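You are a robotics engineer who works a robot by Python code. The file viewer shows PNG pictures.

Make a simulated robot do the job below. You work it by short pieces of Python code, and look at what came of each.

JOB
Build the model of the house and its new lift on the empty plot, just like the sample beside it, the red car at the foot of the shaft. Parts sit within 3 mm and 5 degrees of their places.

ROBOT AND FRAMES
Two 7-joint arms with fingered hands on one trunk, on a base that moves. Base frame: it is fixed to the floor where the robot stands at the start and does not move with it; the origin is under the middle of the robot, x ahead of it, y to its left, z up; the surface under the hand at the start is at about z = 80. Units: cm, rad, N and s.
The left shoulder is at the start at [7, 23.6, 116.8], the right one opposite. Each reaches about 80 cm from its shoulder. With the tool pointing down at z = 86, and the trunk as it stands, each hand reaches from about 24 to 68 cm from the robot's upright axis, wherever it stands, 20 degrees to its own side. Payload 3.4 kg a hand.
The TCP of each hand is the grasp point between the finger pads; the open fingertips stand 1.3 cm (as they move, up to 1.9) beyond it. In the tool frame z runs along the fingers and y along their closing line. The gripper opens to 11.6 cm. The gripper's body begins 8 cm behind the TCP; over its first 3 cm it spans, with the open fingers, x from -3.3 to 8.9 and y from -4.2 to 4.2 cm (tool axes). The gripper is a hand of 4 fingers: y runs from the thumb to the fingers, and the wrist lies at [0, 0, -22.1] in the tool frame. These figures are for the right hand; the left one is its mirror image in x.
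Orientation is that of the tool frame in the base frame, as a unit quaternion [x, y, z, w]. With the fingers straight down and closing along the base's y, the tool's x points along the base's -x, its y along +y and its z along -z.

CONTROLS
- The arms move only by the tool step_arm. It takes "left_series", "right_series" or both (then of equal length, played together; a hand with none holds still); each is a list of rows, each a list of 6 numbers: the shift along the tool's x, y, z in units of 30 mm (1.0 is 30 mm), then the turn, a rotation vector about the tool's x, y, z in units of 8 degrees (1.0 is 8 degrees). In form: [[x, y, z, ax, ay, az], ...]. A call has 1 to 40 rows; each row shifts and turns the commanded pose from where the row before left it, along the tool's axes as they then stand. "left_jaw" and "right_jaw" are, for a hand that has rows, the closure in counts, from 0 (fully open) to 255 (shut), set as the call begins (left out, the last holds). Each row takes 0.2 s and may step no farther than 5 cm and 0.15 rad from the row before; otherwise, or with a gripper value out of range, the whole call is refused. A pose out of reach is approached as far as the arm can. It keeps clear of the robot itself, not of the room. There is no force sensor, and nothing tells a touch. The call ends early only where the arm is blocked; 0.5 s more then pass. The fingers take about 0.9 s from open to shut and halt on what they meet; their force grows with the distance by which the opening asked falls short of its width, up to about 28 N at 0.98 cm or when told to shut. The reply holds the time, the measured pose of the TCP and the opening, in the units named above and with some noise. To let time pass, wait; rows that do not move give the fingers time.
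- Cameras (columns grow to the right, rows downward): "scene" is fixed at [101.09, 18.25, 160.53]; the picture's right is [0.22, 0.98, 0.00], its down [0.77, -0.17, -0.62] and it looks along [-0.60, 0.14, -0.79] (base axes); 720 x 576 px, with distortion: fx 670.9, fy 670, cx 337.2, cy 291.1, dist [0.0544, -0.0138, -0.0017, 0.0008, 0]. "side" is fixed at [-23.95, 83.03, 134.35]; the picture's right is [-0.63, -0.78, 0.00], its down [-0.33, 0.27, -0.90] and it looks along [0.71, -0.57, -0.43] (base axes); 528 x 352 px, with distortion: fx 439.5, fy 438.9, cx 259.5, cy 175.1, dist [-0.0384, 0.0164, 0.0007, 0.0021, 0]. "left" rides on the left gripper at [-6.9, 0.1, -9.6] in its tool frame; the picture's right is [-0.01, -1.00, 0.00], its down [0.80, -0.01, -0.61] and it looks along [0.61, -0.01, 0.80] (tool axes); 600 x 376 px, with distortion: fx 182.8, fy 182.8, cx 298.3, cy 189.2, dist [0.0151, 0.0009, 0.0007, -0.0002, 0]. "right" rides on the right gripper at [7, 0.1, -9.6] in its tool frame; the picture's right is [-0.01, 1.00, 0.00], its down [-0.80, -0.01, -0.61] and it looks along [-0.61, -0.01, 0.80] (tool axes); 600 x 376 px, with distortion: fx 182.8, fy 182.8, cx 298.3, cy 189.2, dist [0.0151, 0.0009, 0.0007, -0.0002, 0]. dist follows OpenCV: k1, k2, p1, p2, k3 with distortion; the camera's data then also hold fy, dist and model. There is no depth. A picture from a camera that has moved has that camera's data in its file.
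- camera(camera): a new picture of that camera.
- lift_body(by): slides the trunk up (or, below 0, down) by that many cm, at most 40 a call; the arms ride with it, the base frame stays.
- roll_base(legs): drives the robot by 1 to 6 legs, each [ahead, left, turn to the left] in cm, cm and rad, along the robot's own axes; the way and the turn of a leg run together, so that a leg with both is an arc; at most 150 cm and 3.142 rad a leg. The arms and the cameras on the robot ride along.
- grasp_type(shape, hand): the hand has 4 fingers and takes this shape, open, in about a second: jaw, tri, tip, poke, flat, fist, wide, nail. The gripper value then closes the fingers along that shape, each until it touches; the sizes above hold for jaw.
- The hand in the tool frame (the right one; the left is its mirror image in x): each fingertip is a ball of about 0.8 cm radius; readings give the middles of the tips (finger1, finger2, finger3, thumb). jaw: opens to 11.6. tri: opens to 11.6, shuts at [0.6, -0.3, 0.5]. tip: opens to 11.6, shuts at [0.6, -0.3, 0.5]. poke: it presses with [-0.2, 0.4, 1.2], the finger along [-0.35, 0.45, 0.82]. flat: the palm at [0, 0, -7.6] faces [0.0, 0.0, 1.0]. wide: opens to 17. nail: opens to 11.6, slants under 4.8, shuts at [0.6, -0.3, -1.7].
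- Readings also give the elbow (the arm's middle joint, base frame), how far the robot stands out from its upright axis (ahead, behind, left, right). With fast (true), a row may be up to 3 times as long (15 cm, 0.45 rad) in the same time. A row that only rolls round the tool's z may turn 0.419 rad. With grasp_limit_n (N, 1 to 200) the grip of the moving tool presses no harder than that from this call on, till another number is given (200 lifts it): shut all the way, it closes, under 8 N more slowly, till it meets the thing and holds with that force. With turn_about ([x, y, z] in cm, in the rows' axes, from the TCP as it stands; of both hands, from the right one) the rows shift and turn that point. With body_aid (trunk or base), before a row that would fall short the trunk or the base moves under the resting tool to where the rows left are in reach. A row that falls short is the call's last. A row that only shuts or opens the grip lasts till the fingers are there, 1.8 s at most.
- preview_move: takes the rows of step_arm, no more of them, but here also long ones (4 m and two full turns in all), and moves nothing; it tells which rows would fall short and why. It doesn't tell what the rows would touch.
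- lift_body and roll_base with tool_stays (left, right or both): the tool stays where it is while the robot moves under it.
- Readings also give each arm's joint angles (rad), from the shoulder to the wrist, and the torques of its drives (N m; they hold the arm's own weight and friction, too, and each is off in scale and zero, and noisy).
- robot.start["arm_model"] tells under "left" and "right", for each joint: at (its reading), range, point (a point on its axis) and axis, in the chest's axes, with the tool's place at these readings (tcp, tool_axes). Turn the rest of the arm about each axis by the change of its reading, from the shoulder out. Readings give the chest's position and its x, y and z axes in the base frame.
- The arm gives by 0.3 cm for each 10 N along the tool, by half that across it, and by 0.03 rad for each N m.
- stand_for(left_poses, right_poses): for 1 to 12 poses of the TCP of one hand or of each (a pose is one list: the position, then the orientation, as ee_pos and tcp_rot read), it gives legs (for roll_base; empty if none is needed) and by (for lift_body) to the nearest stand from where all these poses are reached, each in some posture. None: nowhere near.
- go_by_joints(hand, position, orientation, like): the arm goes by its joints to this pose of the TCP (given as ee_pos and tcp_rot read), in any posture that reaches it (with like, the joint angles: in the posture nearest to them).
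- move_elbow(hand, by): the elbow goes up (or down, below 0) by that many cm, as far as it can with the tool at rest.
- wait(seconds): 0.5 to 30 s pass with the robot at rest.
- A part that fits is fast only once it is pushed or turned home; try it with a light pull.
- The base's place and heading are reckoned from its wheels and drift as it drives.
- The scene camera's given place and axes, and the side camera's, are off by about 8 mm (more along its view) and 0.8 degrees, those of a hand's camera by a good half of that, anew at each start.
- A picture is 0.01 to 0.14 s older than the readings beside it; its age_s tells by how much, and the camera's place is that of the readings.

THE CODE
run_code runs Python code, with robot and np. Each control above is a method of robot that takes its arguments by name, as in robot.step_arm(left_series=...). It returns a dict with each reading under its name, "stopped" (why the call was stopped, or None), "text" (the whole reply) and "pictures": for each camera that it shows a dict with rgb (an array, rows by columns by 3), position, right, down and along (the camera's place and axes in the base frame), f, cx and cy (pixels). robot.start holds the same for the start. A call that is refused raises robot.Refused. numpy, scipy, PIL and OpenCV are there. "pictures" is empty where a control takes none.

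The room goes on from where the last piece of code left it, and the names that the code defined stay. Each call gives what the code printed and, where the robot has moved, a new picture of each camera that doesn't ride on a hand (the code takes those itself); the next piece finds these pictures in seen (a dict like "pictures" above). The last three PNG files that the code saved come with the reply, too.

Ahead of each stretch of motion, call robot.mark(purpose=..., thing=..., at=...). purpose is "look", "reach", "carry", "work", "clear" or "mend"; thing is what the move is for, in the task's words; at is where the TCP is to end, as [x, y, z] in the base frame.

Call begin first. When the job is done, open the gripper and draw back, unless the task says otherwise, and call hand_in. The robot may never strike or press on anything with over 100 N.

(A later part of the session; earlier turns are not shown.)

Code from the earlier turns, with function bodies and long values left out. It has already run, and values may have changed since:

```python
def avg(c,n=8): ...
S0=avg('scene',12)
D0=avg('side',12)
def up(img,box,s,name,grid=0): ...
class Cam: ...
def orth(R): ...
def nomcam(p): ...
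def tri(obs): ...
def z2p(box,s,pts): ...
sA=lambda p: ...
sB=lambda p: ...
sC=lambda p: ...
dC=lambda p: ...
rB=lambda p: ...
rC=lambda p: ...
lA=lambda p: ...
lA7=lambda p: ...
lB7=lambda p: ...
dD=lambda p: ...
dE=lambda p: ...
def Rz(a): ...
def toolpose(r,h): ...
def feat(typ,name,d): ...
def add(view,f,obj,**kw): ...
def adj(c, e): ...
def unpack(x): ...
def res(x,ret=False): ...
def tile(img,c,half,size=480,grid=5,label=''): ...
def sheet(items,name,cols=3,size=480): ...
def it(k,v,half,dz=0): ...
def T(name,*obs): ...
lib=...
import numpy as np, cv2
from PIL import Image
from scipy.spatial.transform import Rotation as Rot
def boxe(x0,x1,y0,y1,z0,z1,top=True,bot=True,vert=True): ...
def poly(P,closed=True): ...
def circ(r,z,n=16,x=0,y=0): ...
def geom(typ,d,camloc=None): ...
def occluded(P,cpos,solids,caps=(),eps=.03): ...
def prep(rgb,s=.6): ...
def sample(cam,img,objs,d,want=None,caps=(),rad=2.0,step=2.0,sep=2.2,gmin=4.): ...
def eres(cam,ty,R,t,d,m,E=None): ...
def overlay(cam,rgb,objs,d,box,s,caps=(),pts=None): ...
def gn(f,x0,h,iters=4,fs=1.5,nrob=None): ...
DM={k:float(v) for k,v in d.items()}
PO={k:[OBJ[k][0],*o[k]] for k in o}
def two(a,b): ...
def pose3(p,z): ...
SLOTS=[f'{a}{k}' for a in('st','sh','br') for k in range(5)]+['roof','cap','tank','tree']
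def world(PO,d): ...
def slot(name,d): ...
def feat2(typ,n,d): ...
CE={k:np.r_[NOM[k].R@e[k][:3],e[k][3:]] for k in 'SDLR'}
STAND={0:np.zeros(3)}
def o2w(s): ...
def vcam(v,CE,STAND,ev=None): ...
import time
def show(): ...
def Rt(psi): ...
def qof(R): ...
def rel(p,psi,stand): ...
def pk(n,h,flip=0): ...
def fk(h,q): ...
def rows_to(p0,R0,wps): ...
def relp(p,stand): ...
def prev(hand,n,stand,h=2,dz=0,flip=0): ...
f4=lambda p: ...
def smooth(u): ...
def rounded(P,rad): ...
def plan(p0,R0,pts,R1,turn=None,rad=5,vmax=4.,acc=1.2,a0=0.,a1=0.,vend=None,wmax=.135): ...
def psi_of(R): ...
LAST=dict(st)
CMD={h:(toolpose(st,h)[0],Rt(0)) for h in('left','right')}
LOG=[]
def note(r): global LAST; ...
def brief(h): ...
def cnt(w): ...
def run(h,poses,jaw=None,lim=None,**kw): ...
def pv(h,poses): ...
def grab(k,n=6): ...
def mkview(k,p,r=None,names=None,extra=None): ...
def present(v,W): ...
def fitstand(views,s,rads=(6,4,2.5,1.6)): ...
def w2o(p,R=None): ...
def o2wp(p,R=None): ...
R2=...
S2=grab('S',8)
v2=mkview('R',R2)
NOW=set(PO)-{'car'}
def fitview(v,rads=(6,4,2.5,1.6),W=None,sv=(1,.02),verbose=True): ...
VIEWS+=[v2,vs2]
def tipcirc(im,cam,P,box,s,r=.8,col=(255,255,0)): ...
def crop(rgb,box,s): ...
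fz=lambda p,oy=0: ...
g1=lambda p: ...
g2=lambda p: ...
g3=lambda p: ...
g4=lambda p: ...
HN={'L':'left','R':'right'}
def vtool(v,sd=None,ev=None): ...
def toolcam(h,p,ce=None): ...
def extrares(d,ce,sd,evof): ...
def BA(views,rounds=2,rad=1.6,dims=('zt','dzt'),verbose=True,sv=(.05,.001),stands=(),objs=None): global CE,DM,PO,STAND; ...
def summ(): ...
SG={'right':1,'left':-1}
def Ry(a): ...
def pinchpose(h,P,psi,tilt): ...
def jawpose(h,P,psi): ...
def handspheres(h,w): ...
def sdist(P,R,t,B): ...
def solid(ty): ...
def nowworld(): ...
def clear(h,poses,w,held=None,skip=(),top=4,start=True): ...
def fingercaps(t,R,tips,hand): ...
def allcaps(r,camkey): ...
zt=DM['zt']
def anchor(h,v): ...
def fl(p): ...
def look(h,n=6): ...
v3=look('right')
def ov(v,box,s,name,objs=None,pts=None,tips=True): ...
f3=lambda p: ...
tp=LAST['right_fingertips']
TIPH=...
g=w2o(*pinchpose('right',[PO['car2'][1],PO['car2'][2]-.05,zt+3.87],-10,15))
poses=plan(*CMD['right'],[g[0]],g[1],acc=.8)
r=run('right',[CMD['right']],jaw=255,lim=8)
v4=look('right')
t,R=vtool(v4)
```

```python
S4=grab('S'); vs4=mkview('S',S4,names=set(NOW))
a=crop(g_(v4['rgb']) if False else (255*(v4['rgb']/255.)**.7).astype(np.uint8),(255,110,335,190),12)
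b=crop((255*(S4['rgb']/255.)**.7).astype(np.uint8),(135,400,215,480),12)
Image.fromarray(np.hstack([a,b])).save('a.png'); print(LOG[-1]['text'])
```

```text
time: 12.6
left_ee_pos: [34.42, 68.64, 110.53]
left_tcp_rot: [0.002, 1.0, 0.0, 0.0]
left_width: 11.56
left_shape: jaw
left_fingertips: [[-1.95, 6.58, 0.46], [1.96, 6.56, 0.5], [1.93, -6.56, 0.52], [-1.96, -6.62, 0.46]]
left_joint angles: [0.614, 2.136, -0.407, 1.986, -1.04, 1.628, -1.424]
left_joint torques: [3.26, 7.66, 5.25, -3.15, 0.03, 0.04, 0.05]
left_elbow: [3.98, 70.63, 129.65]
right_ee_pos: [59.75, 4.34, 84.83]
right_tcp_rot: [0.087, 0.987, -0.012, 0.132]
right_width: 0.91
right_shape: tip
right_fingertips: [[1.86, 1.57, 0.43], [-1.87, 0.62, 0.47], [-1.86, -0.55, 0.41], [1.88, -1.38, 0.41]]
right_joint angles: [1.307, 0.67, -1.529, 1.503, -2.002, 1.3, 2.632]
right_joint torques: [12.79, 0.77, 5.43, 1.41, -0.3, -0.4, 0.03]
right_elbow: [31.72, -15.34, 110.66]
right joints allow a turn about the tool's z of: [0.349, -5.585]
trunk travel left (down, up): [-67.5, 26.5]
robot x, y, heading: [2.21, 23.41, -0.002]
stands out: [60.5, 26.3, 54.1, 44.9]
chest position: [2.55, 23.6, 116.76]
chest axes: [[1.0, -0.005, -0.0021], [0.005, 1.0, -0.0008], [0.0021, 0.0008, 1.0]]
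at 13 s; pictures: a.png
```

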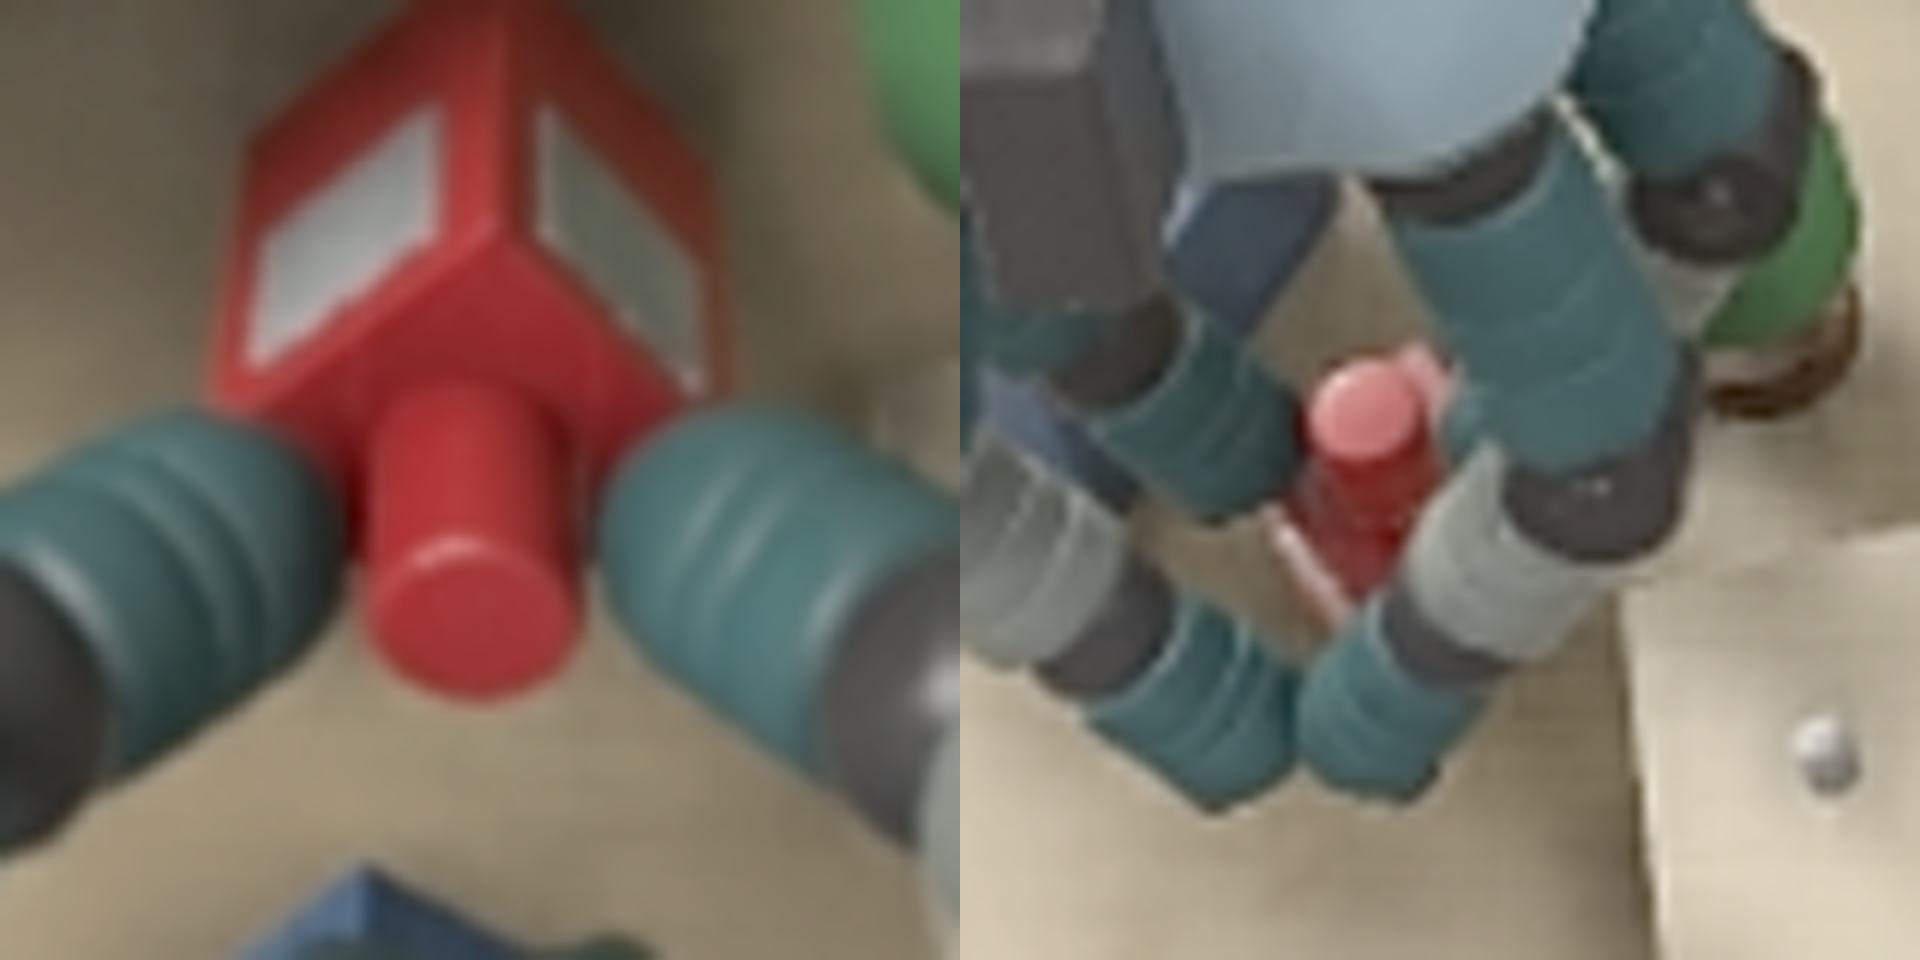

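```python
c4=vcam(v4,CE,STAND); cs=vcam(vs4,CE,STAND); t,R=vtool(v4)
ha=lambda p:z2p((255,110),12,p); sa_=lambda p:z2p((135,400),12,(p[0]-960,p[1])); hb=lambda p:z2p((200,60),6,p)
for n,a,b in[('thumb',ha((205,545)),sa_((1215,437))),('knob',ha((472,625)),sa_((1364,408))),('f2',hb((622,838)),sa_((1380,715))),('f3',hb((510,838)),sa_((1215,722))),('nail2',hb((640,768)),sa_((1412,802)))]:
    X,r=tri([(c4,a),(cs,b)]); print(n,'above table',(X[2]-zt).round(2),'tool',R.T@(X-t),r)
print(LOG[-2]['right_joint torques'],LOG[-1]['right_joint torques'])
gm=lambda im,g=.6:(255*(im/255.)**g).astype(np.uint8)
Image.fromarray(np.hstack([crop(gm(v4['rgb']),(255,165,335,235),10),crop(gm(R2['rgb']),(305,170,385,240),10)])).save('a.png')
Image.fromarray(np.hstack([crop(gm(S2['rgb']),(60,440,120,500),12),crop(gm(S0['rgb']),(170,215,230,275),12)])).save('b.png')
Image.fromarray(np.hstack([crop(gm(D0['rgb']),(165,100,225,160),12),crop(gm(grab('D')['rgb']),(0,140,60,200),12)])).save('c.png')
```

```text
thumb above table 3.83 tool [ 1.847 -1.431  0.825] [array([-1.6,  0.3]), array([0.9, 0. ])]
knob above table 4.41 tool [1.683 0.13  0.259] [array([-0.1,  0. ]), array([ 0.1, -0. ])]
f2 above table 4.83 tool [-1.937  0.808  0.795] [array([ 0.3, -0.1]), array([-0.2,  0. ])]
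f3 above table 4.84 tool [-1.957 -0.743  0.796] [array([-0.9,  0.2]), array([0.6, 0. ])]
nail2 above table 3.46 tool [-1.889  1.005  2.2  ] [array([-0.8,  0.2]), array([ 0.5, -0.1])]
[12.15, 0.3, 5.26, 1.33, -0.37, -0.46, 0.1] [12.79, 0.77, 5.43, 1.41, -0.3, -0.4, 0.03]
at 13 s; pictures: a.png, b.png, c.png
```

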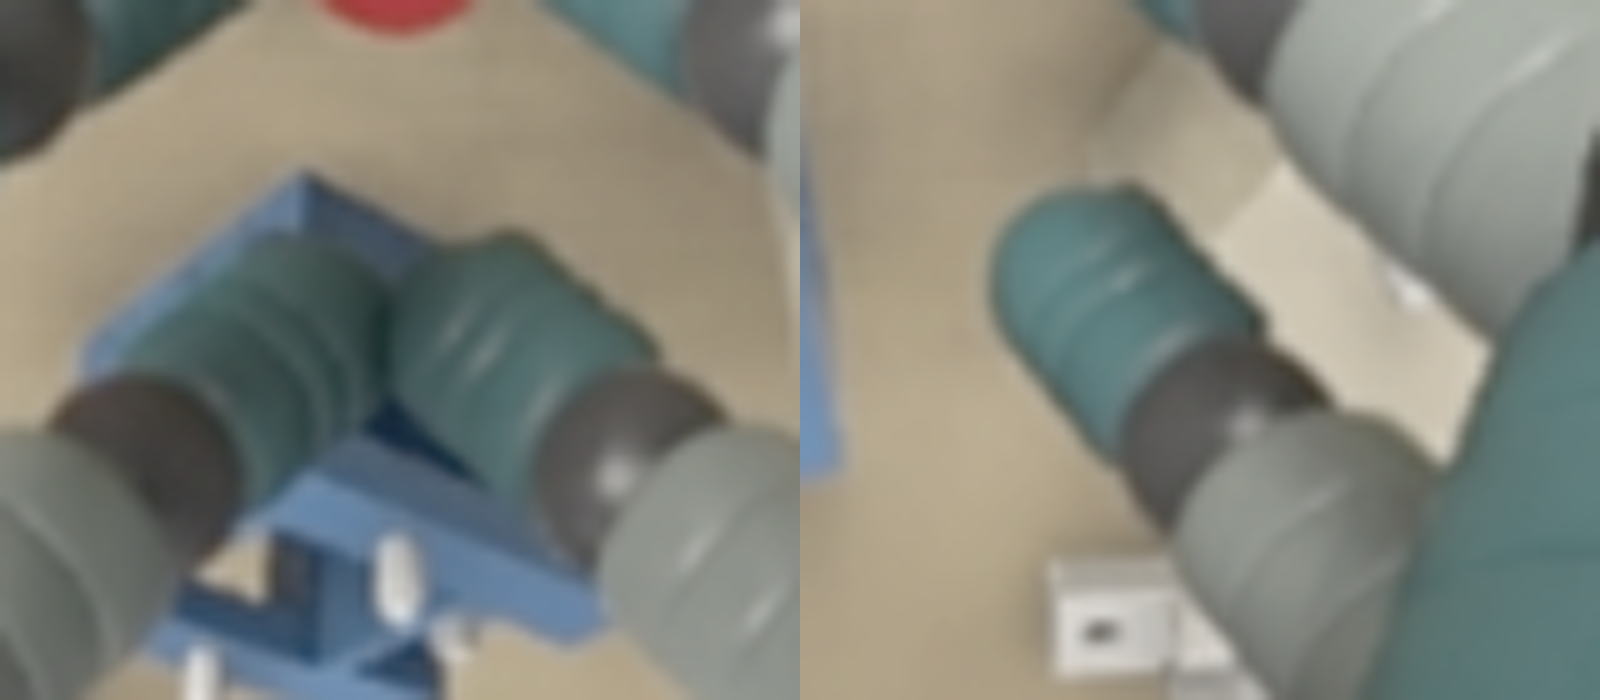

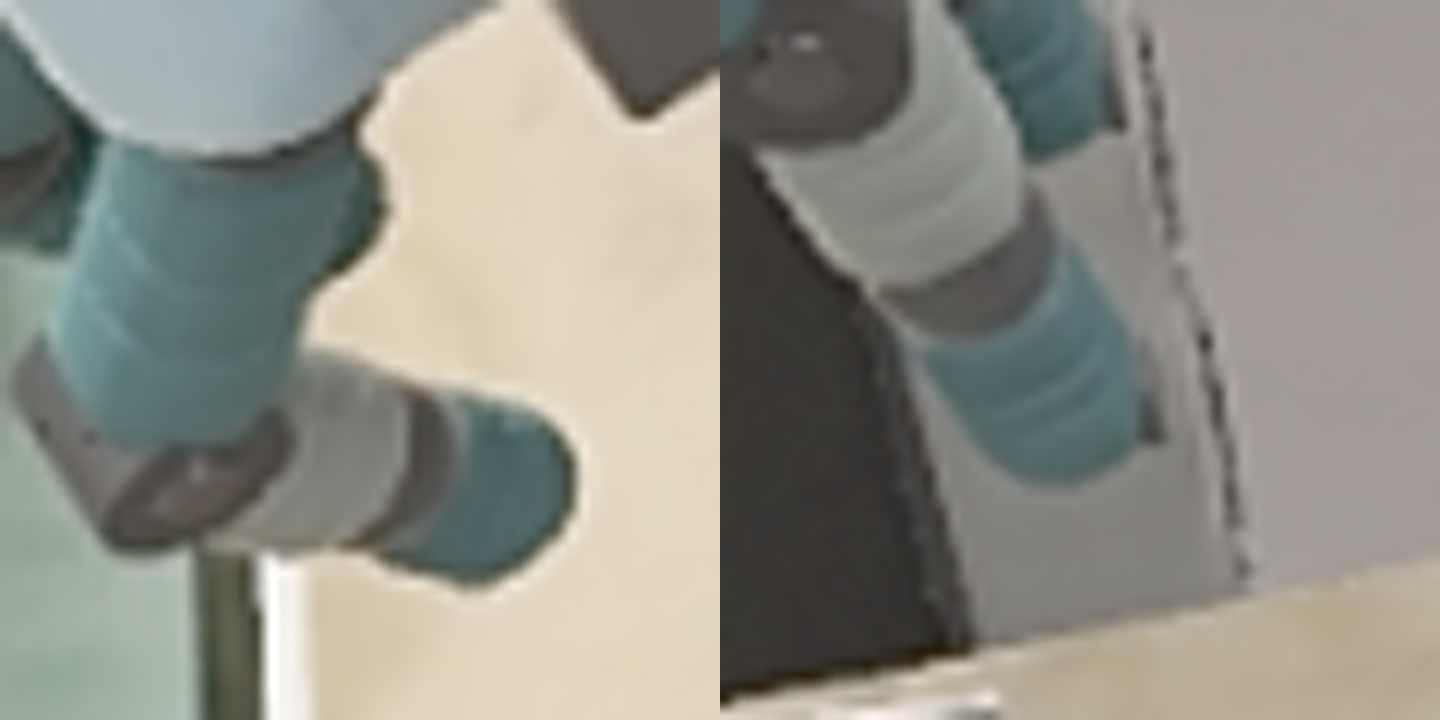

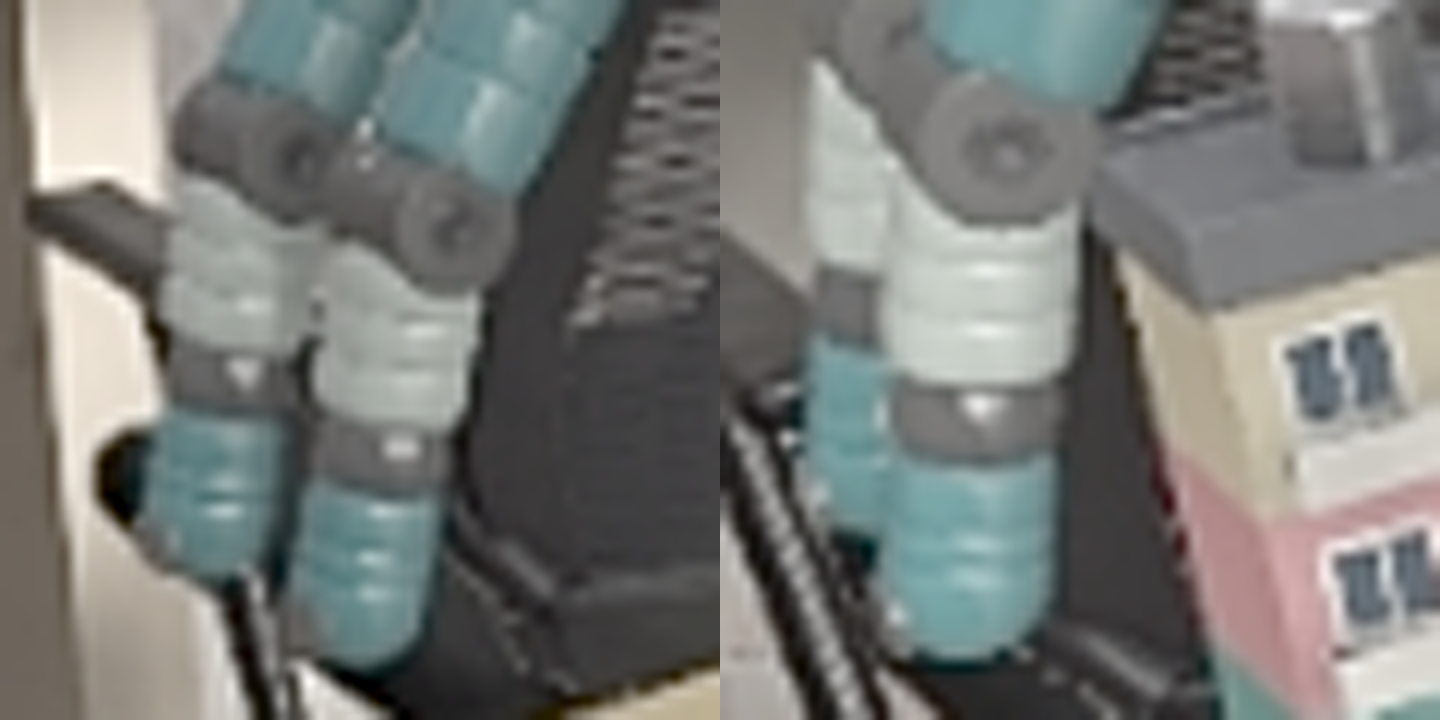

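```python
robot.mark(purpose='mend',thing='red car',at=fl(CMD['right'][0]+[0,0,.25]))
p,R=CMD['right']
r=run('right',[(p,R),(p+[0,0,.26],R)],jaw=cnt(2.1))
r=run('right',[CMD['right']],jaw=255,lim=8); print(r['right_fingertips'])
v5=look('right'); fitview(v5,rads=(3,2,1.6)); ov(v5,(200,60,400,250),6,'a.png')
t,R=vtool(v5); print('tool',w2o(t),'cmd',CMD['right'][0])
```

```text
right t 14.1 stop None pos [59.85  4.33 85.02] psi -10.1 err [0.193 0.071 0.116] [-0.08 -0.23  0.05] w 2.17 
   q [1.311, 0.67, -1.527, 1.501, -1.998, 1.304, 2.628] elbow [31.81, -14.86, 110.98] chest [2.55, 23.6, 116.76]
right t 15.3 stop None pos [59.86  4.32 85.03] psi -10.1 err [0.203 0.061 0.126] [-0.08 -0.23  0.05] w 0.51 
   q [1.311, 0.67, -1.527, 1.501, -1.998, 1.306, 2.628] elbow [31.81, -14.86, 110.98] chest [2.56, 23.6, 116.76]
[[1.88, 1.42, 0.44], [-1.86, 0.81, 0.48], [-1.92, -0.51, 0.54], [1.93, -1.28, 0.47]]
view R e [-0.114 -0.122  0.045] [-0.13  0.06  0.02] med 0.76 n 995
tool [59.674  4.281 84.925] cmd [59.657  4.259 84.904]
at 15 s; pictures: scene, side, a.png
```

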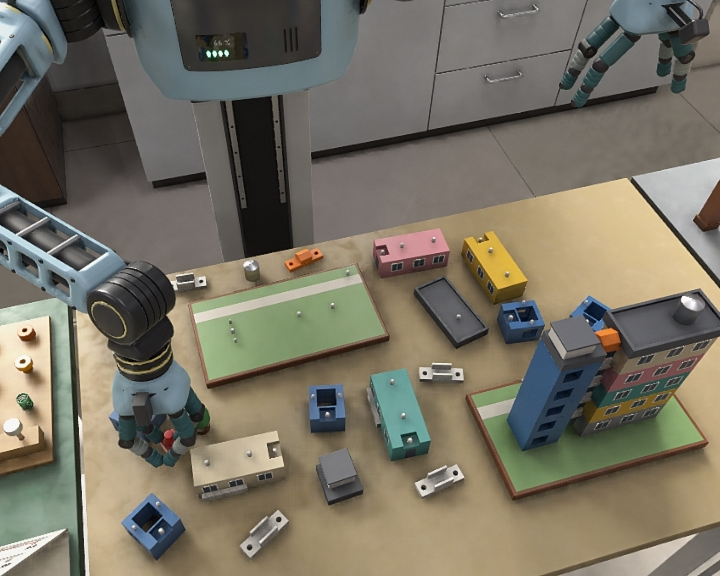

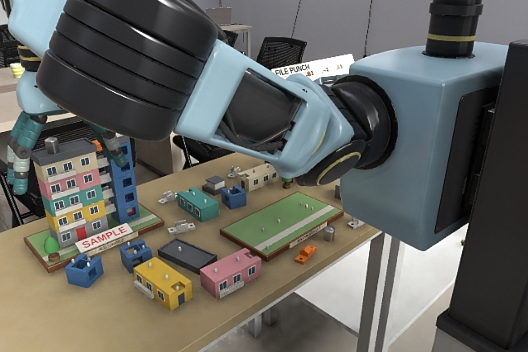

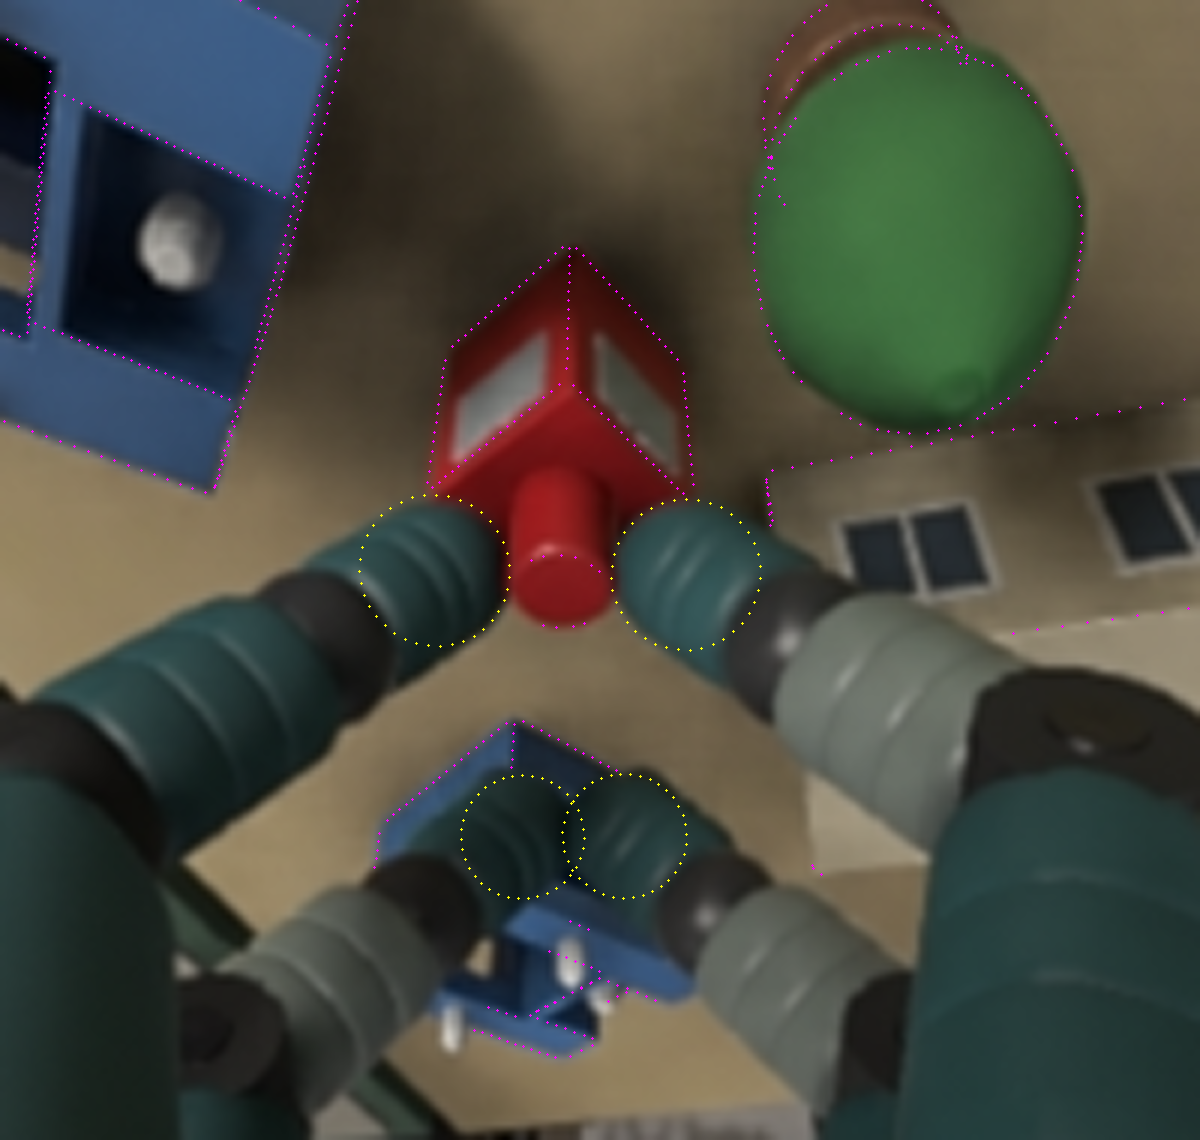

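```python
lib=lib.replace("w,l,h=d['PW']/2,d['PL']/2,d['PH']; E+=boxe(-w,w,-l,l,0,h); B+=[(-w,w,-l,l,0,h)]","w,l,h=d['PW']/2,d['PL']/2,d['PH']; B+=[(-w,w,-l,l,0,h)]")
lib=lib.replace("0,h+.03,bot=False","0,h,bot=False").replace("h+.05","h+.02")
exec(lib); DM['snl']=1.6
v5['skip']={'car2'}
VIEWS+=[v3,v5]
t0=time.time()
BA(VIEWS,3,dims=['zt','dzt','PH','GW','GL','pa','pb','H','Hp','SW','SL','hw','snl','nw','nd','spy','KW','KH','KT','Kr','ER','EZ','Ek','Er','EH','hy','sy','tx','ty','W','L','hp','hps'],stands=(1,)); summ(); print({k:round(float(v),2) for k,v in DM.items()},time.time()-t0)
```

```text
n 16045 med 0.37 rms 0.9
n 16092 med 0.37 rms 0.9
n 16099 med 0.37 rms 0.9
zt 79.79 dzt 0.16 PH 1.59 {0: array([0., 0., 0.]), 1: array([0.213, 0.295, 0.003])} plot [41.532 22.697] 5.83
[[-0.023  0.001 -0.001 -0.014 -0.004  0.01 ]
 [ 0.028  0.003 -0.029 -0.019 -0.06  -0.032]
 [ 0.037 -0.164 -0.106 -0.035 -0.024  0.017]
 [ 0.077  0.129 -0.04   0.    -0.023 -0.045]
 [-0.054  0.079  0.014  0.087 -0.005  0.063]
 [-0.021 -0.006  0.064  0.108  0.017  0.054]
 [-0.039 -0.038  0.093 -0.106  0.055 -0.014]]
S [-0.468 -0.893 -0.212] [-0.439  0.495  0.766]
D [-0.048 -0.135  0.776] [-0.025 -0.335 -0.138]
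L [-0.177  0.117 -0.341] [-0.101  0.067  0.027]
R [ 0.326 -0.135 -0.74 ] [ 0.424 -0.184  0.078]
{'zt': 79.79, 'PW': 14.76, 'PL': 26.79, 'PH': 1.59, 'W': 4.97, 'L': 10.94, 'H': 3.76, 'p1': -1.61, 'p2': 3.6, 'pn': -4.71, 'hp': 0.56, 'hn': -0.3, 'SW': 4.57, 'SL': 4.96, 'sp': 1.76, 'spy': -0.6, 'sn': 1.7, 'q1': 1.87, 'qs': -8.13, 'qx': -0.01, 'tx': -5.44, 'ty': 11.25, 'hps': 0.55, 'nl': 1.6, 'snl': 1.59, 'nw': 2.09, 'nd': 0.79, 'hw': 2.54, 'GW': 13.92, 'GL': 25.89, 'pa': -4.98, 'pb': -3.2, 'BW': 1.94, 'BL': 6.08, 'BH': 0.75, 'RL': 2.71, 'RT': 0.29, 'RH': 1.98, 'hr': 0.33, 'hs': 4.61, 'OL': 2.2, 'OW': 1.3, 'OH': 1.66, 'FW': 5.4, 'FL': 11.58, 'FH': 1.48, 'FT': 0.35, 'CH': 1.38, 'CR': 3.33, 'cy': -0.61, 'CT': 3.38, 'CP': 3.9, 'KW': 2.19, 'KH': 2.86, 'Kr': 0.56, 'KT': 4.39, 'Tr': 1.16, 'TH': 2.56, 'Er': 1.09, 'EH': 1.07, 'ER': 1.42, 'EZ': 2.94, 'Ek': 1.51, 'hy': 3.49, 'sy': -7.45, 'fy': 3.51, 'fpy': 2.01, 'fph': 1.92, 'Hp': 3.81, 'dzt': 0.16} 54.48344898223877
at 15 s; pictures: none, as the robot has not moved
```

```python
DM.update(W=5.,L=11.,H=3.8,Hp=3.82,SW=4.6,SL=5.,GW=14.,GL=26.,PH=1.6,hy=3.5,sy=-7.5,spy=-.6,pa=-5.,pb=-3.21,KW=2.2,hw=2.55,nw=2.1,nd=.8,p1=-1.6,p2=3.6,pn=-4.7,sn=1.7,fy=3.5,fpy=2.,hs=4.6)
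BA(VIEWS,2,dims=['zt','dzt','tx','ty','Hp','KH','KT','hp','hps','sp'],stands=(1,),sv=(.07,.0012)); summ(); print({k:round(float(DM[k]),2) for k in ['tx','ty','Hp','KH','KT','hp','hps','sp']}); zt=DM['zt']
def fitobj(ty,R0_,t0_,views,rads=(3,2,1.5,1.5),sp=(.3,.05),skip=(),verbose=True,wts=None):
    """6-DoF fit of one part in the world"""
    W=world(PO,DM); x=np.zeros(6); pose=lambda x:(Rot.from_rotvec(x[3:]).as_matrix()@R0_,t0_+x[:3])
    cams=[vcam(v,CE,STAND) for v in views]; sp_=np.r_[[sp[0]]*3,[sp[1]]*2,sp[2] if len(sp)>2 else sp[1]]
    for rad in rads:
        M=[]
        for v,c in zip(views,cams):
            ob={k:q for k,q in present(v,W).items() if k not in skip}; ob.update({k:q for k,q in v['extra'].items() if k!='held' and k not in skip}); ob['X']=(ty,*pose(x))
            M.append(sample(c,v['img'],ob,DM,want={'X'},caps=v['caps'],rad=rad,step=1.5)[0].get('X'))
        def f(x):
            R,t=pose(x); return np.concatenate([eres(c,ty,R,t,DM,m)/.4*np.minimum(1,m[4]/15)*(1 if wts is None else wts[i]) for i,(c,m) in enumerate(zip(cams,M)) if m is not None]+[x/sp_])
        n=len(f(x))-6; x,C=gn(f,x,np.full(6,1e-4),iters=6,fs=max(1.5,rad*.8),nrob=n)
    R,t=pose(x)
    if verbose: print('fit',ty,'t',t,'yaw %.1f'%np.degrees(np.arctan2(R[1,0],R[0,0])),'tilt',np.degrees(R[:2,2]).round(1),'shift',x[:3],np.degrees(x[3:]).round(1),'n',[0 if m is None else len(m[0]) for m in M],'med',np.median(np.abs(f(x)[:n])).round(2),'sd',np.sqrt(np.diag(C))*[1,1,1,57,57,57])
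    return R,t
def target(name):
    ty,p=slot(name,DM); R,t=pose3(PO['plot'][1:4],DM['zt']); return ty,R,t+R@p
HELD={}
def sethold(h,ty,R,t,v):
    tt,Rt_=vtool(v); HELD[h]=(ty,Rt_.T@R,Rt_.T@(t-tt))
def toolfor(h,R,t):
    ty,Rh,th=HELD[h]; Rt_=R@Rh.T; return w2o(t-Rt_@th,Rt_)
def heldworld(h,v):
    tt,Rt_=vtool(v); ty,Rh,th=HELD[h]; return ty,Rt_@Rh,tt+Rt_@th
vs5=mkview('S',grab('S'),names=set(NOW))
Wd=world(PO,DM); R,t=fitobj('car',*Wd['car2'][1:],[v5,vs5],skip={'car2'},sp=(.3,.02,.1))
sethold('right','car',R,t,v5); anchor('right',v5)
ty,Rg,tg=target('car'); Rg=Rg@Rz(np.pi/2)
g=toolfor('right',Rg,tg+[0,0,1.5]); p0=CMD['right'][0]
poses=plan(*CMD['right'],[p0+[0,0,7.5],[g[0][0],g[0][1],p0[2]+7.5],g[0]],g[1],a0=3.5,a1=1.5,rad=3.5,vmax=3.5,acc=1.)
clear('right',poses,1.1,held=HELD['right'],skip={'car2'},top=7); pv('right',poses); print(g[0],psi_of(g[1]))
```

```text
n 16199 med 0.4 rms 0.94
n 15965 med 0.38 rms 0.92
zt 79.55 dzt 0.24 PH 1.6 {0: array([0., 0., 0.]), 1: array([0.278, 0.305, 0.003])} plot [41.515 22.698] 5.9
[[-0.045  0.036  0.024  0.003 -0.021  0.002]
 [ 0.056 -0.03   0.035 -0.008 -0.115 -0.038]
 [-0.017 -0.056 -0.105 -0.009  0.015  0.   ]
 [ 0.08   0.199  0.02   0.017 -0.015 -0.057]
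 [-0.017 -0.022 -0.026  0.108 -0.005  0.06 ]
 [-0.013 -0.048  0.012  0.083  0.052  0.047]
 [-0.033 -0.073  0.027 -0.153  0.098 -0.028]]
S [-0.329 -0.838 -0.525] [-0.411  0.552  0.822]
D [ 0.035 -0.031  0.342] [ 0.004 -0.271 -0.104]
L [-0.244  0.09  -0.309] [-0.058  0.037  0.071]
R [ 0.305 -0.189 -0.7  ] [ 0.384 -0.2    0.152]
{'tx': -5.46, 'ty': 11.3, 'Hp': 3.84, 'KH': 2.89, 'KT': 4.43, 'hp': 0.55, 'hps': 0.55, 'sp': 1.76}
fit car t [58.488  5.13  79.518] yaw 29.6 tilt [-1.9  0.1] shift [ 0.066  0.037 -0.035] [-0.1 -1.9 -0.5] n [97, 11] med 0.26 sd [0.014 0.01  0.021 0.215 0.202 0.334]
clear [('table/part', (0.27, 0)), ('plot/part', (0.68, 15)), ('tree', (1.12, 0)), ('sa', (1.51, 0)), ('cream', (1.64, 0)), ('tree/part', (1.72, 4)), ('cream/part', (2.01, 0))] of 16
preview 16 rows: every row is in reach
[43.116 15.634 87.983] 56.03947445277417
at 15 s; pictures: scene, side
```

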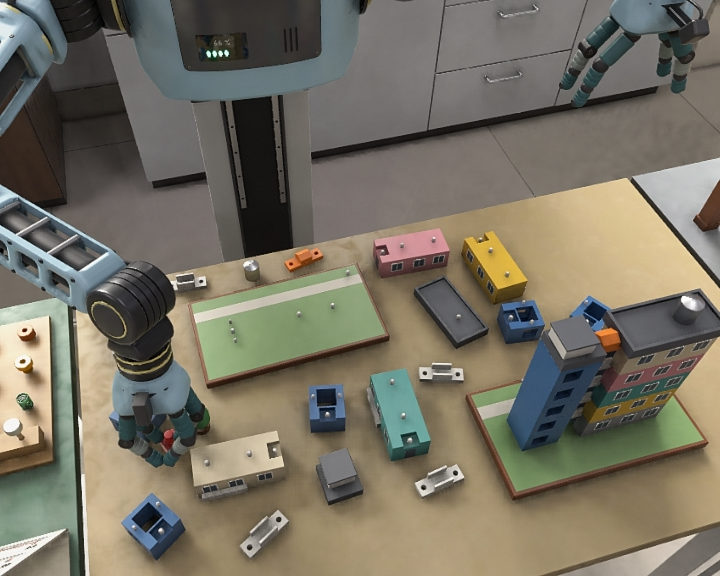

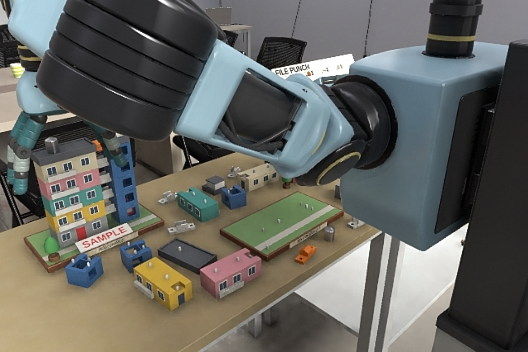

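```python
robot.mark(purpose='carry',thing='red car',at=fl(g[0]-[0,0,1.5]))
r=run('right',poses); print(r['right_fingertips']); NOW.discard('car2')
def pinpts(z=.55):
    R,t=pose3(PO['plot'][1:4],DM['zt']); d=DM
    P=np.array([(0,d['hy']+d['p1']),(0,d['hy']+d['p2']),(0,d['sy']+d['spy']),(d['sp'],d['sy']+d['spy']),(-d['sp'],d['sy']+d['spy']),(d['tx'],d['ty'])])
    return np.vstack([np.c_[P,np.full(6,d['PH']+zz)] for zz in(0,.85)])@R.T+t
def inspect(h,sp=(.3,.05),rads=(3,2,1.5,1.5),useS=True,n=6):
    v=look(h,n); v['extra']={'held':heldworld(h,v)}; fitview(v,rads=(3,2,1.6,1.6),sv=(.15,.003))
    vs=mkview('S',grab('S',4),names=set(NOW))
    ty,R,t=heldworld(h,v); R,t=fitobj(ty,R,t,[v,vs] if useS else [v],sp=sp,rads=rads)
    v['extra']={'held':(ty,R,t)}; vs['extra']={'held':(ty,R,t)}; sethold(h,ty,R,t,v); return v,vs
def two_ov(v,vs,center,name='a.png',hh=(100,80),sh=45,pts=None):
    u=vcam(v,CE,STAND).proj(center)[0]; w=vcam(vs,CE,STAND).proj(center)[0]; s=int(round(900/(2*hh[1]))); s2=int(round(900/(2*sh)))
    a=ov(v,(u[0]-hh[0],u[1]-hh[1],u[0]+hh[0],u[1]+hh[1]),s,None,pts=pts,tips=False); b=ov(vs,(w[0]-sh*.8,w[1]-sh,w[0]+sh*.8,w[1]+sh),s2,None,pts=pts)
    H=max(a.shape[0],b.shape[0]); Image.fromarray(np.hstack([np.pad(x,((0,H-x.shape[0]),(0,0),(0,0))) for x in(a,b)])).save(name)
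def relerr(h,v,Rg,tg):
    ty,R,t=v['extra']['held']; print('part vs seat (seat axes): d',Rg.T@(t-tg),'rot',np.degrees(Rot.from_matrix(Rg.T@R).as_rotvec()).round(2))
v6,vs6=inspect('right'); relerr('right',v6,Rg,tg); two_ov(v6,vs6,tg+[0,0,2],hh=(70,70),sh=35,pts=pinpts())
```

```text
right t 19.0 stop None pos [43.11 15.73 88.03] psi 55.9 err [-0.006  0.096  0.047] [ 0.12 -0.31 -0.14] w 0.43 
   q [1.354, 0.775, -1.576, 2.114, -1.881, 1.302, 1.948] elbow [30.27, -17.33, 111.92] chest [2.56, 23.56, 116.52]
[[1.9, 1.17, 0.34], [-1.88, 0.68, 0.38], [-1.84, -0.54, 0.37], [1.9, -1.14, 0.39]]
view R e [-0.168 -0.045 -0.12 ] [ 0.07 -0.11 -0.07] med 0.67 n 1024
fit car t [42.373 14.512 82.818] yaw 96.1 tilt [-1.6 -0.3] shift [-0.015 -0.057  0.115] [ 0.1 -1.2  0.4] n [97, 28] med 0.36 sd [0.008 0.009 0.02  0.185 0.184 0.302]
part vs seat (seat axes): d [-0.131 -0.012  1.666] rot [-1.62 -0.18  0.21]
at 19 s; pictures: scene, side, a.png
```

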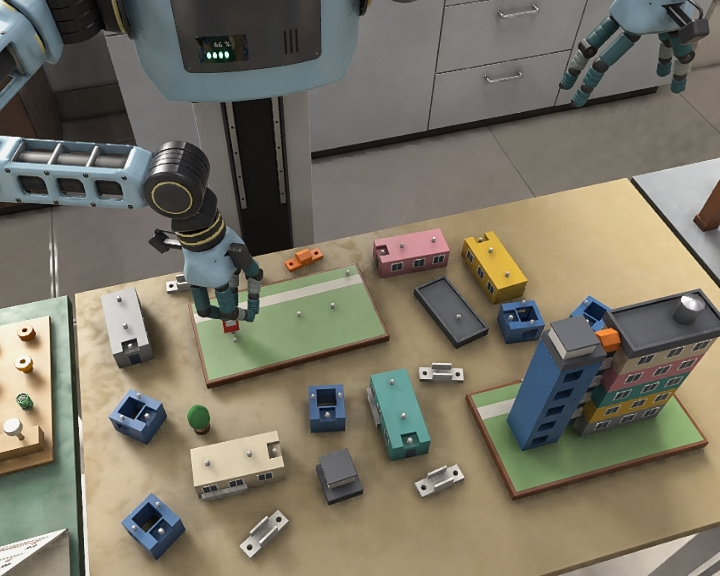

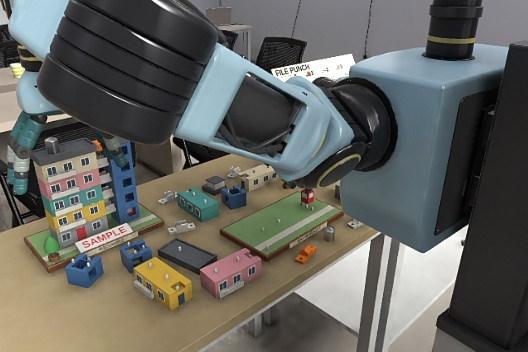

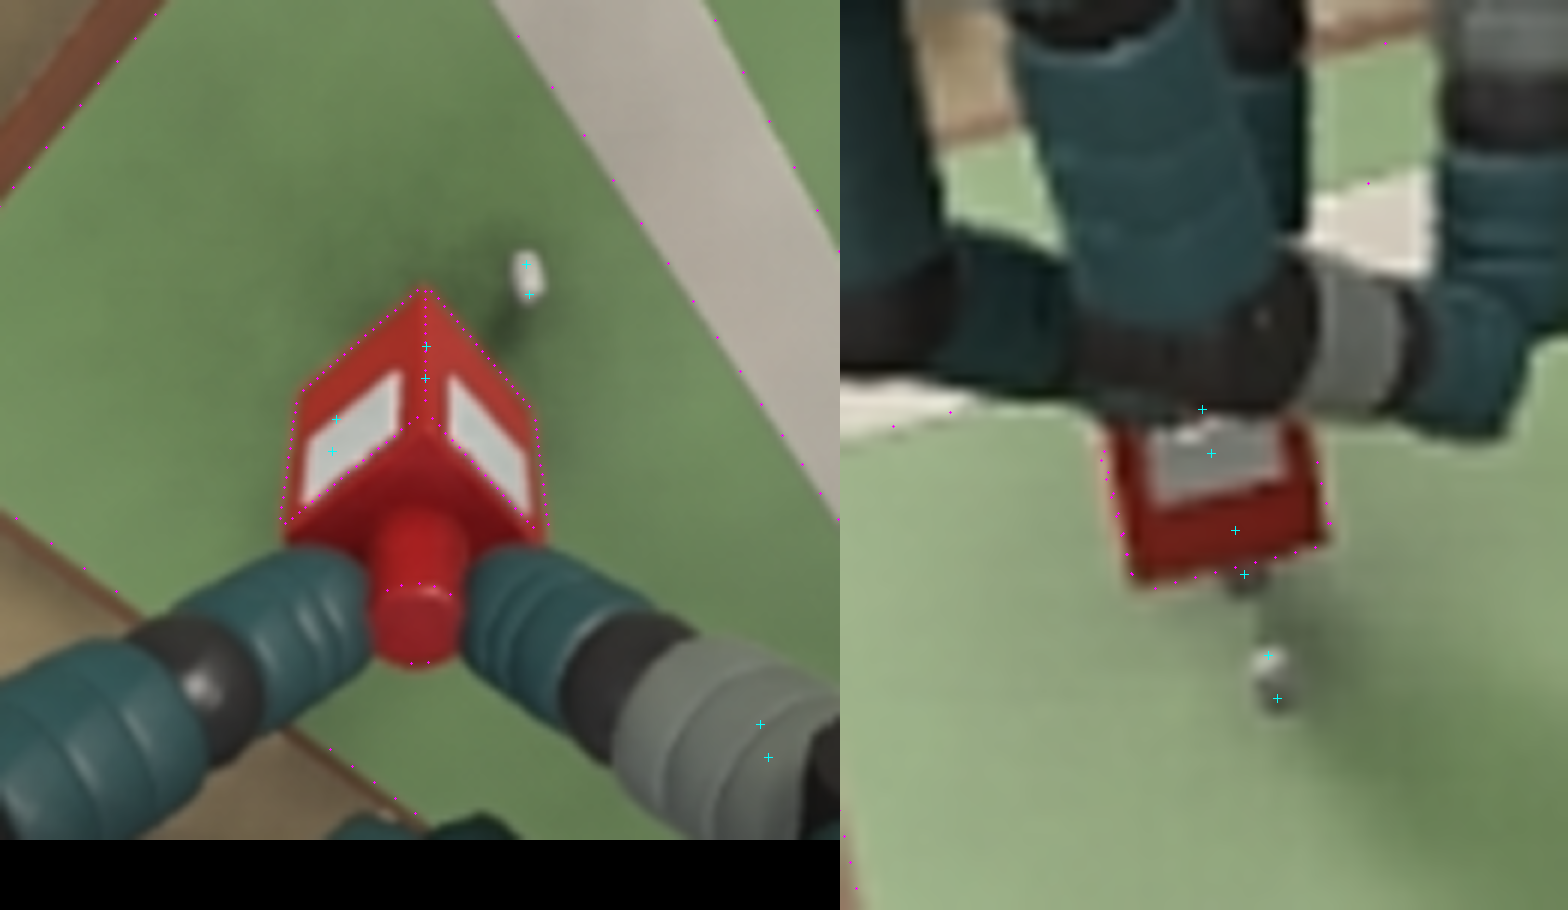

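```python
def lower(h,v,Rg,tg,via=1.05,dz=0.,step=.45):
    anchor(h,v); p0,R0_=CMD[h]; g1=toolfor(h,Rg,tg+[0,0,via]); g2=toolfor(h,Rg,tg+[0,0,dz])
    poses=[]
    if p0[2]-g1[0][2]>.9: poses=plan(p0,R0_,[g1[0]],g1[1],acc=.8)
    else: poses=[g1]
    n=int(np.ceil((via-dz)/step)); poses+=[(g1[0]+(g2[0]-g1[0])*(i+1)/n,g2[1]) for i in range(n)]
    return run(h,poses)
r=lower('right',v6,Rg,tg,dz=0.0); print(r['right_fingertips'],r['right_joint torques'])
v7,vs7=inspect('right'); relerr('right',v7,Rg,tg); two_ov(v7,vs7,tg+[0,0,2],hh=(70,70),sh=35,pts=pinpts())
```

```text
right t 20.3 stop None pos [43.22 15.88 86.45] psi 55.8 err [-0.031  0.188  0.107] [-0.08  0.03  0.2 ] w 0.43 
   q [1.326, 0.752, -1.592, 2.068, -1.883, 1.286, 1.93] elbow [30.52, -16.77, 110.96] chest [2.52, 23.55, 116.53]
[[1.9, 1.17, 0.34], [-1.88, 0.68, 0.38], [-1.84, -0.54, 0.37], [1.9, -1.14, 0.39]] [8.66, 0.14, 4.29, 1.35, -0.21, -0.54, 0.06]
view R e [-0.108 -0.024 -0.073] [ 0.11 -0.04 -0.01] med 0.61 n 880
fit car t [42.366 14.722 81.173] yaw 95.9 tilt [-1.1 -1.2] shift [0.081 0.066 0.013] [ 1.  -1.1 -0.2] n [101, 26] med 0.41 sd [0.008 0.009 0.021 0.186 0.185 0.302]
part vs seat (seat axes): d [ 0.078 -0.027  0.021] rot [-1.17 -1.06  0.03]
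at 20 s; pictures: scene, side, a.png
```

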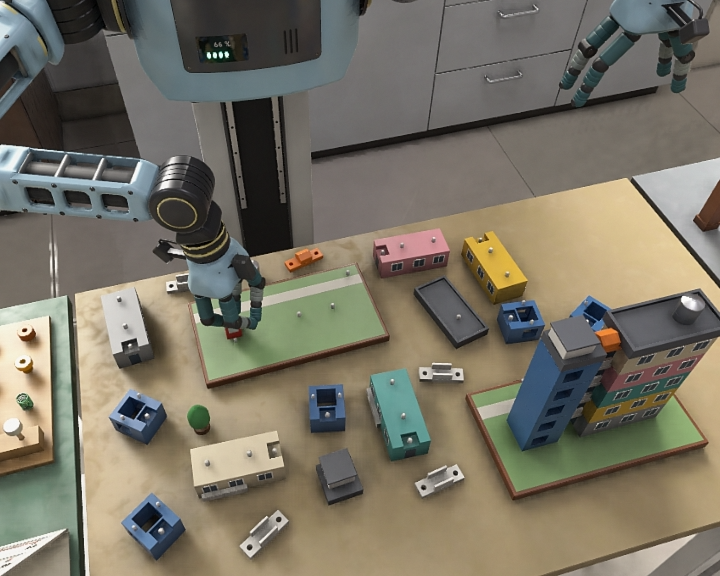

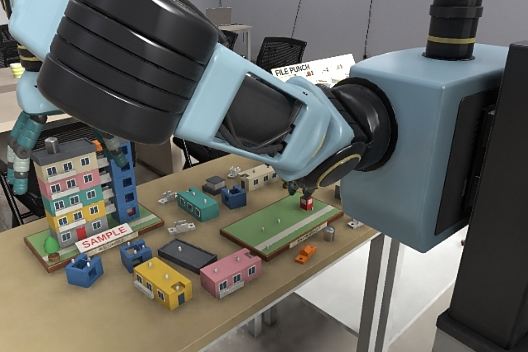

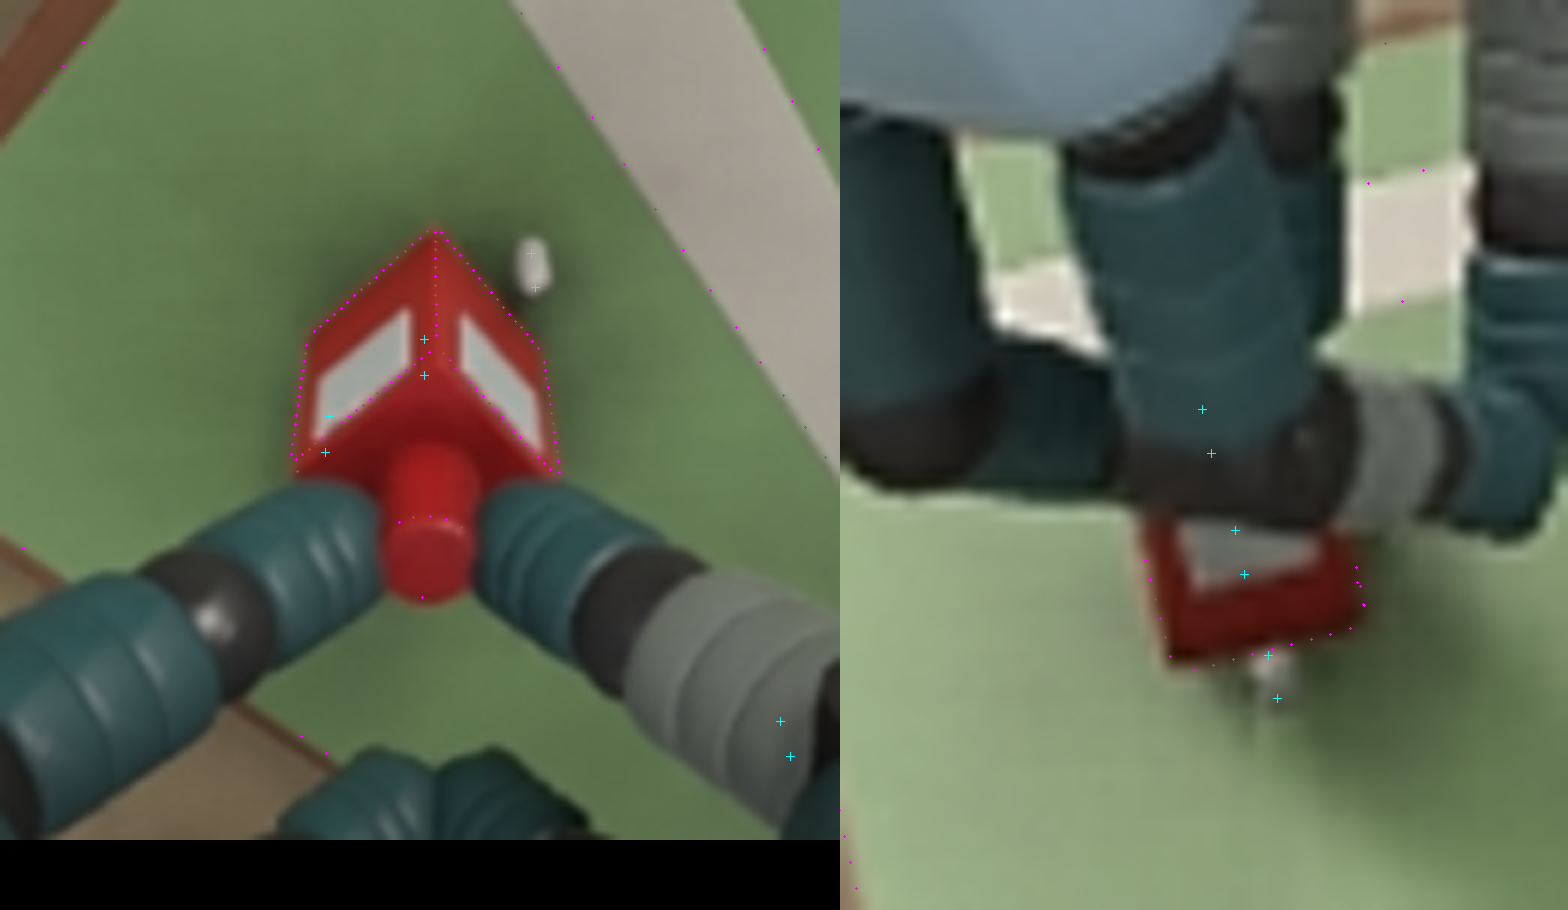

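```python
def handspheres(h,w):
    S=[]; y=w/2+.8; ky=np.interp(y,[.8,3.05,6.6],[4.0,4.75,5.4]); dz=DM['dzt']
    for sx in(1.9,-1.9):
        for s in(1,-1):
            a=np.array([sx,s*y,.5+dz]); b=np.array([sx,s*ky,-4.2]); c=np.array([sx,s*2.8,-8])
            for u in np.linspace(0,1,8): S.append([*(a+(b-a)*u),.8+.35*u])
            an=np.radians(np.interp(y,[.8,3.05,6.6],[0,15,50])); S.append([sx,s*(y+.75*np.sin(an)),.5+dz+.75*np.cos(an),.35])
            for u in np.linspace(.25,1,4): S.append([*(b+(c-b)*u),1.25])
    for x in(-1.6,1.6):
        for yy in(-2.5,0,2.5): S+=[[x,yy,-9.4,1.9],[x,yy,-11.5,1.9]]
    s=SG[h]; S+=[[s*7.4,0,-10,1.9],[s*5,0,-11.5,1.6],[-s*5,0,-10.5,1.7],[0,0,-14.5,4],[0,0,-18,5.2],[0,0,-22.1,6.5]]
    return np.array(S)
def world(PO,d):
    W={}
    for k,v in PO.items():
        z=d['zt'] if len(v)<5 else d['zt']+slot(v[4],d)[1][2]
        W[k]=(v[0],*pose3(v[1:4],z))
    _,R,t=W['splot']
    for s in SLOTS:
        ty,p=slot(s,d); W['s_'+s]=(ty,R,t+R@p)
    return W
def placed(name,sl,R,t):
    PO[name]=[slot(sl,DM)[0],t[0],t[1],np.arctan2(R[1,0],R[0,0]),sl]; NOW.add(name)
placed('p_car','car',*v7['extra']['held'][1:]); anchor('right',v7)
v6['skip']=set(); VIEWS+=[v6]
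for psi in(40,60,75,90,105):
    g=w2o(*pinchpose('right',[PO['tree'][1],PO['tree'][2],zt+2.75],psi,10))
    print(psi,end=' '); clear('right',[(g[0]+[0,0,4],g[1]),(g[0]+[0,0,2],g[1]),g],4.2,start=False,top=5)
```

```text
40 clear [('cream', (-0.88, 1)), ('tree', (0.66, 1)), ('table', (1.65, 1)), ('sa', (3.13, 1)), ('plot', (3.28, 1))] of 3
60 clear [('cream', (-0.59, 1)), ('tree', (0.61, 1)), ('table', (1.65, 1)), ('plot', (2.64, 1)), ('sa', (4.36, 1))] of 3
75 clear [('cream', (-0.22, 1)), ('tree', (0.74, 1)), ('table', (1.65, 1)), ('plot', (2.43, 1)), ('sa', (4.23, 1))] of 3
90 clear [('cream', (0.35, 1)), ('tree', (0.75, 1)), ('table', (1.65, 1)), ('plot', (2.56, 1)), ('sa', (3.35, 1))] of 3
105 clear [('cream', (0.36, 1)), ('tree', (0.61, 1)), ('table', (1.65, 1)), ('plot', (1.9, 1)), ('sa', (2.42, 1))] of 3
at 20 s; pictures: none, as the robot has not moved
```

```python
for psi in(120,135,150,165,180):
    g=w2o(*pinchpose('right',[PO['tree'][1],PO['tree'][2],zt+2.75],psi,8))
    print(psi,end=' '); clear('right',[(g[0]+[0,0,4],g[1]),(g[0]+[0,0,2],g[1]),g],4.2,start=False,top=5)
```

```text
120 clear [('cream', (0.63, 1)), ('tree', (0.63, 1)), ('plot', (1.22, 1)), ('sa', (1.64, 1)), ('table', (1.65, 1))] of 3
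135 clear [('tree', (0.64, 1)), ('sa', (1.03, 1)), ('cream', (1.05, 1)), ('plot', (1.13, 1)), ('table', (1.65, 1))] of 3
150 clear [('tree', (0.61, 1)), ('sa', (0.96, 1)), ('table', (1.65, 1)), ('cream', (1.67, 1)), ('plot', (1.94, 1))] of 3
165 clear [('tree', (0.74, 1)), ('sa', (1.24, 1)), ('table', (1.65, 1)), ('cream', (2.46, 1)), ('plot', (2.78, 1))] of 3
180 clear [('sa', (0.72, 1)), ('tree', (0.75, 1)), ('table', (1.65, 1)), ('plot', (1.96, 1)), ('cream', (3.37, 1))] of 3
at 20 s; pictures: none, as the robot has not moved
```

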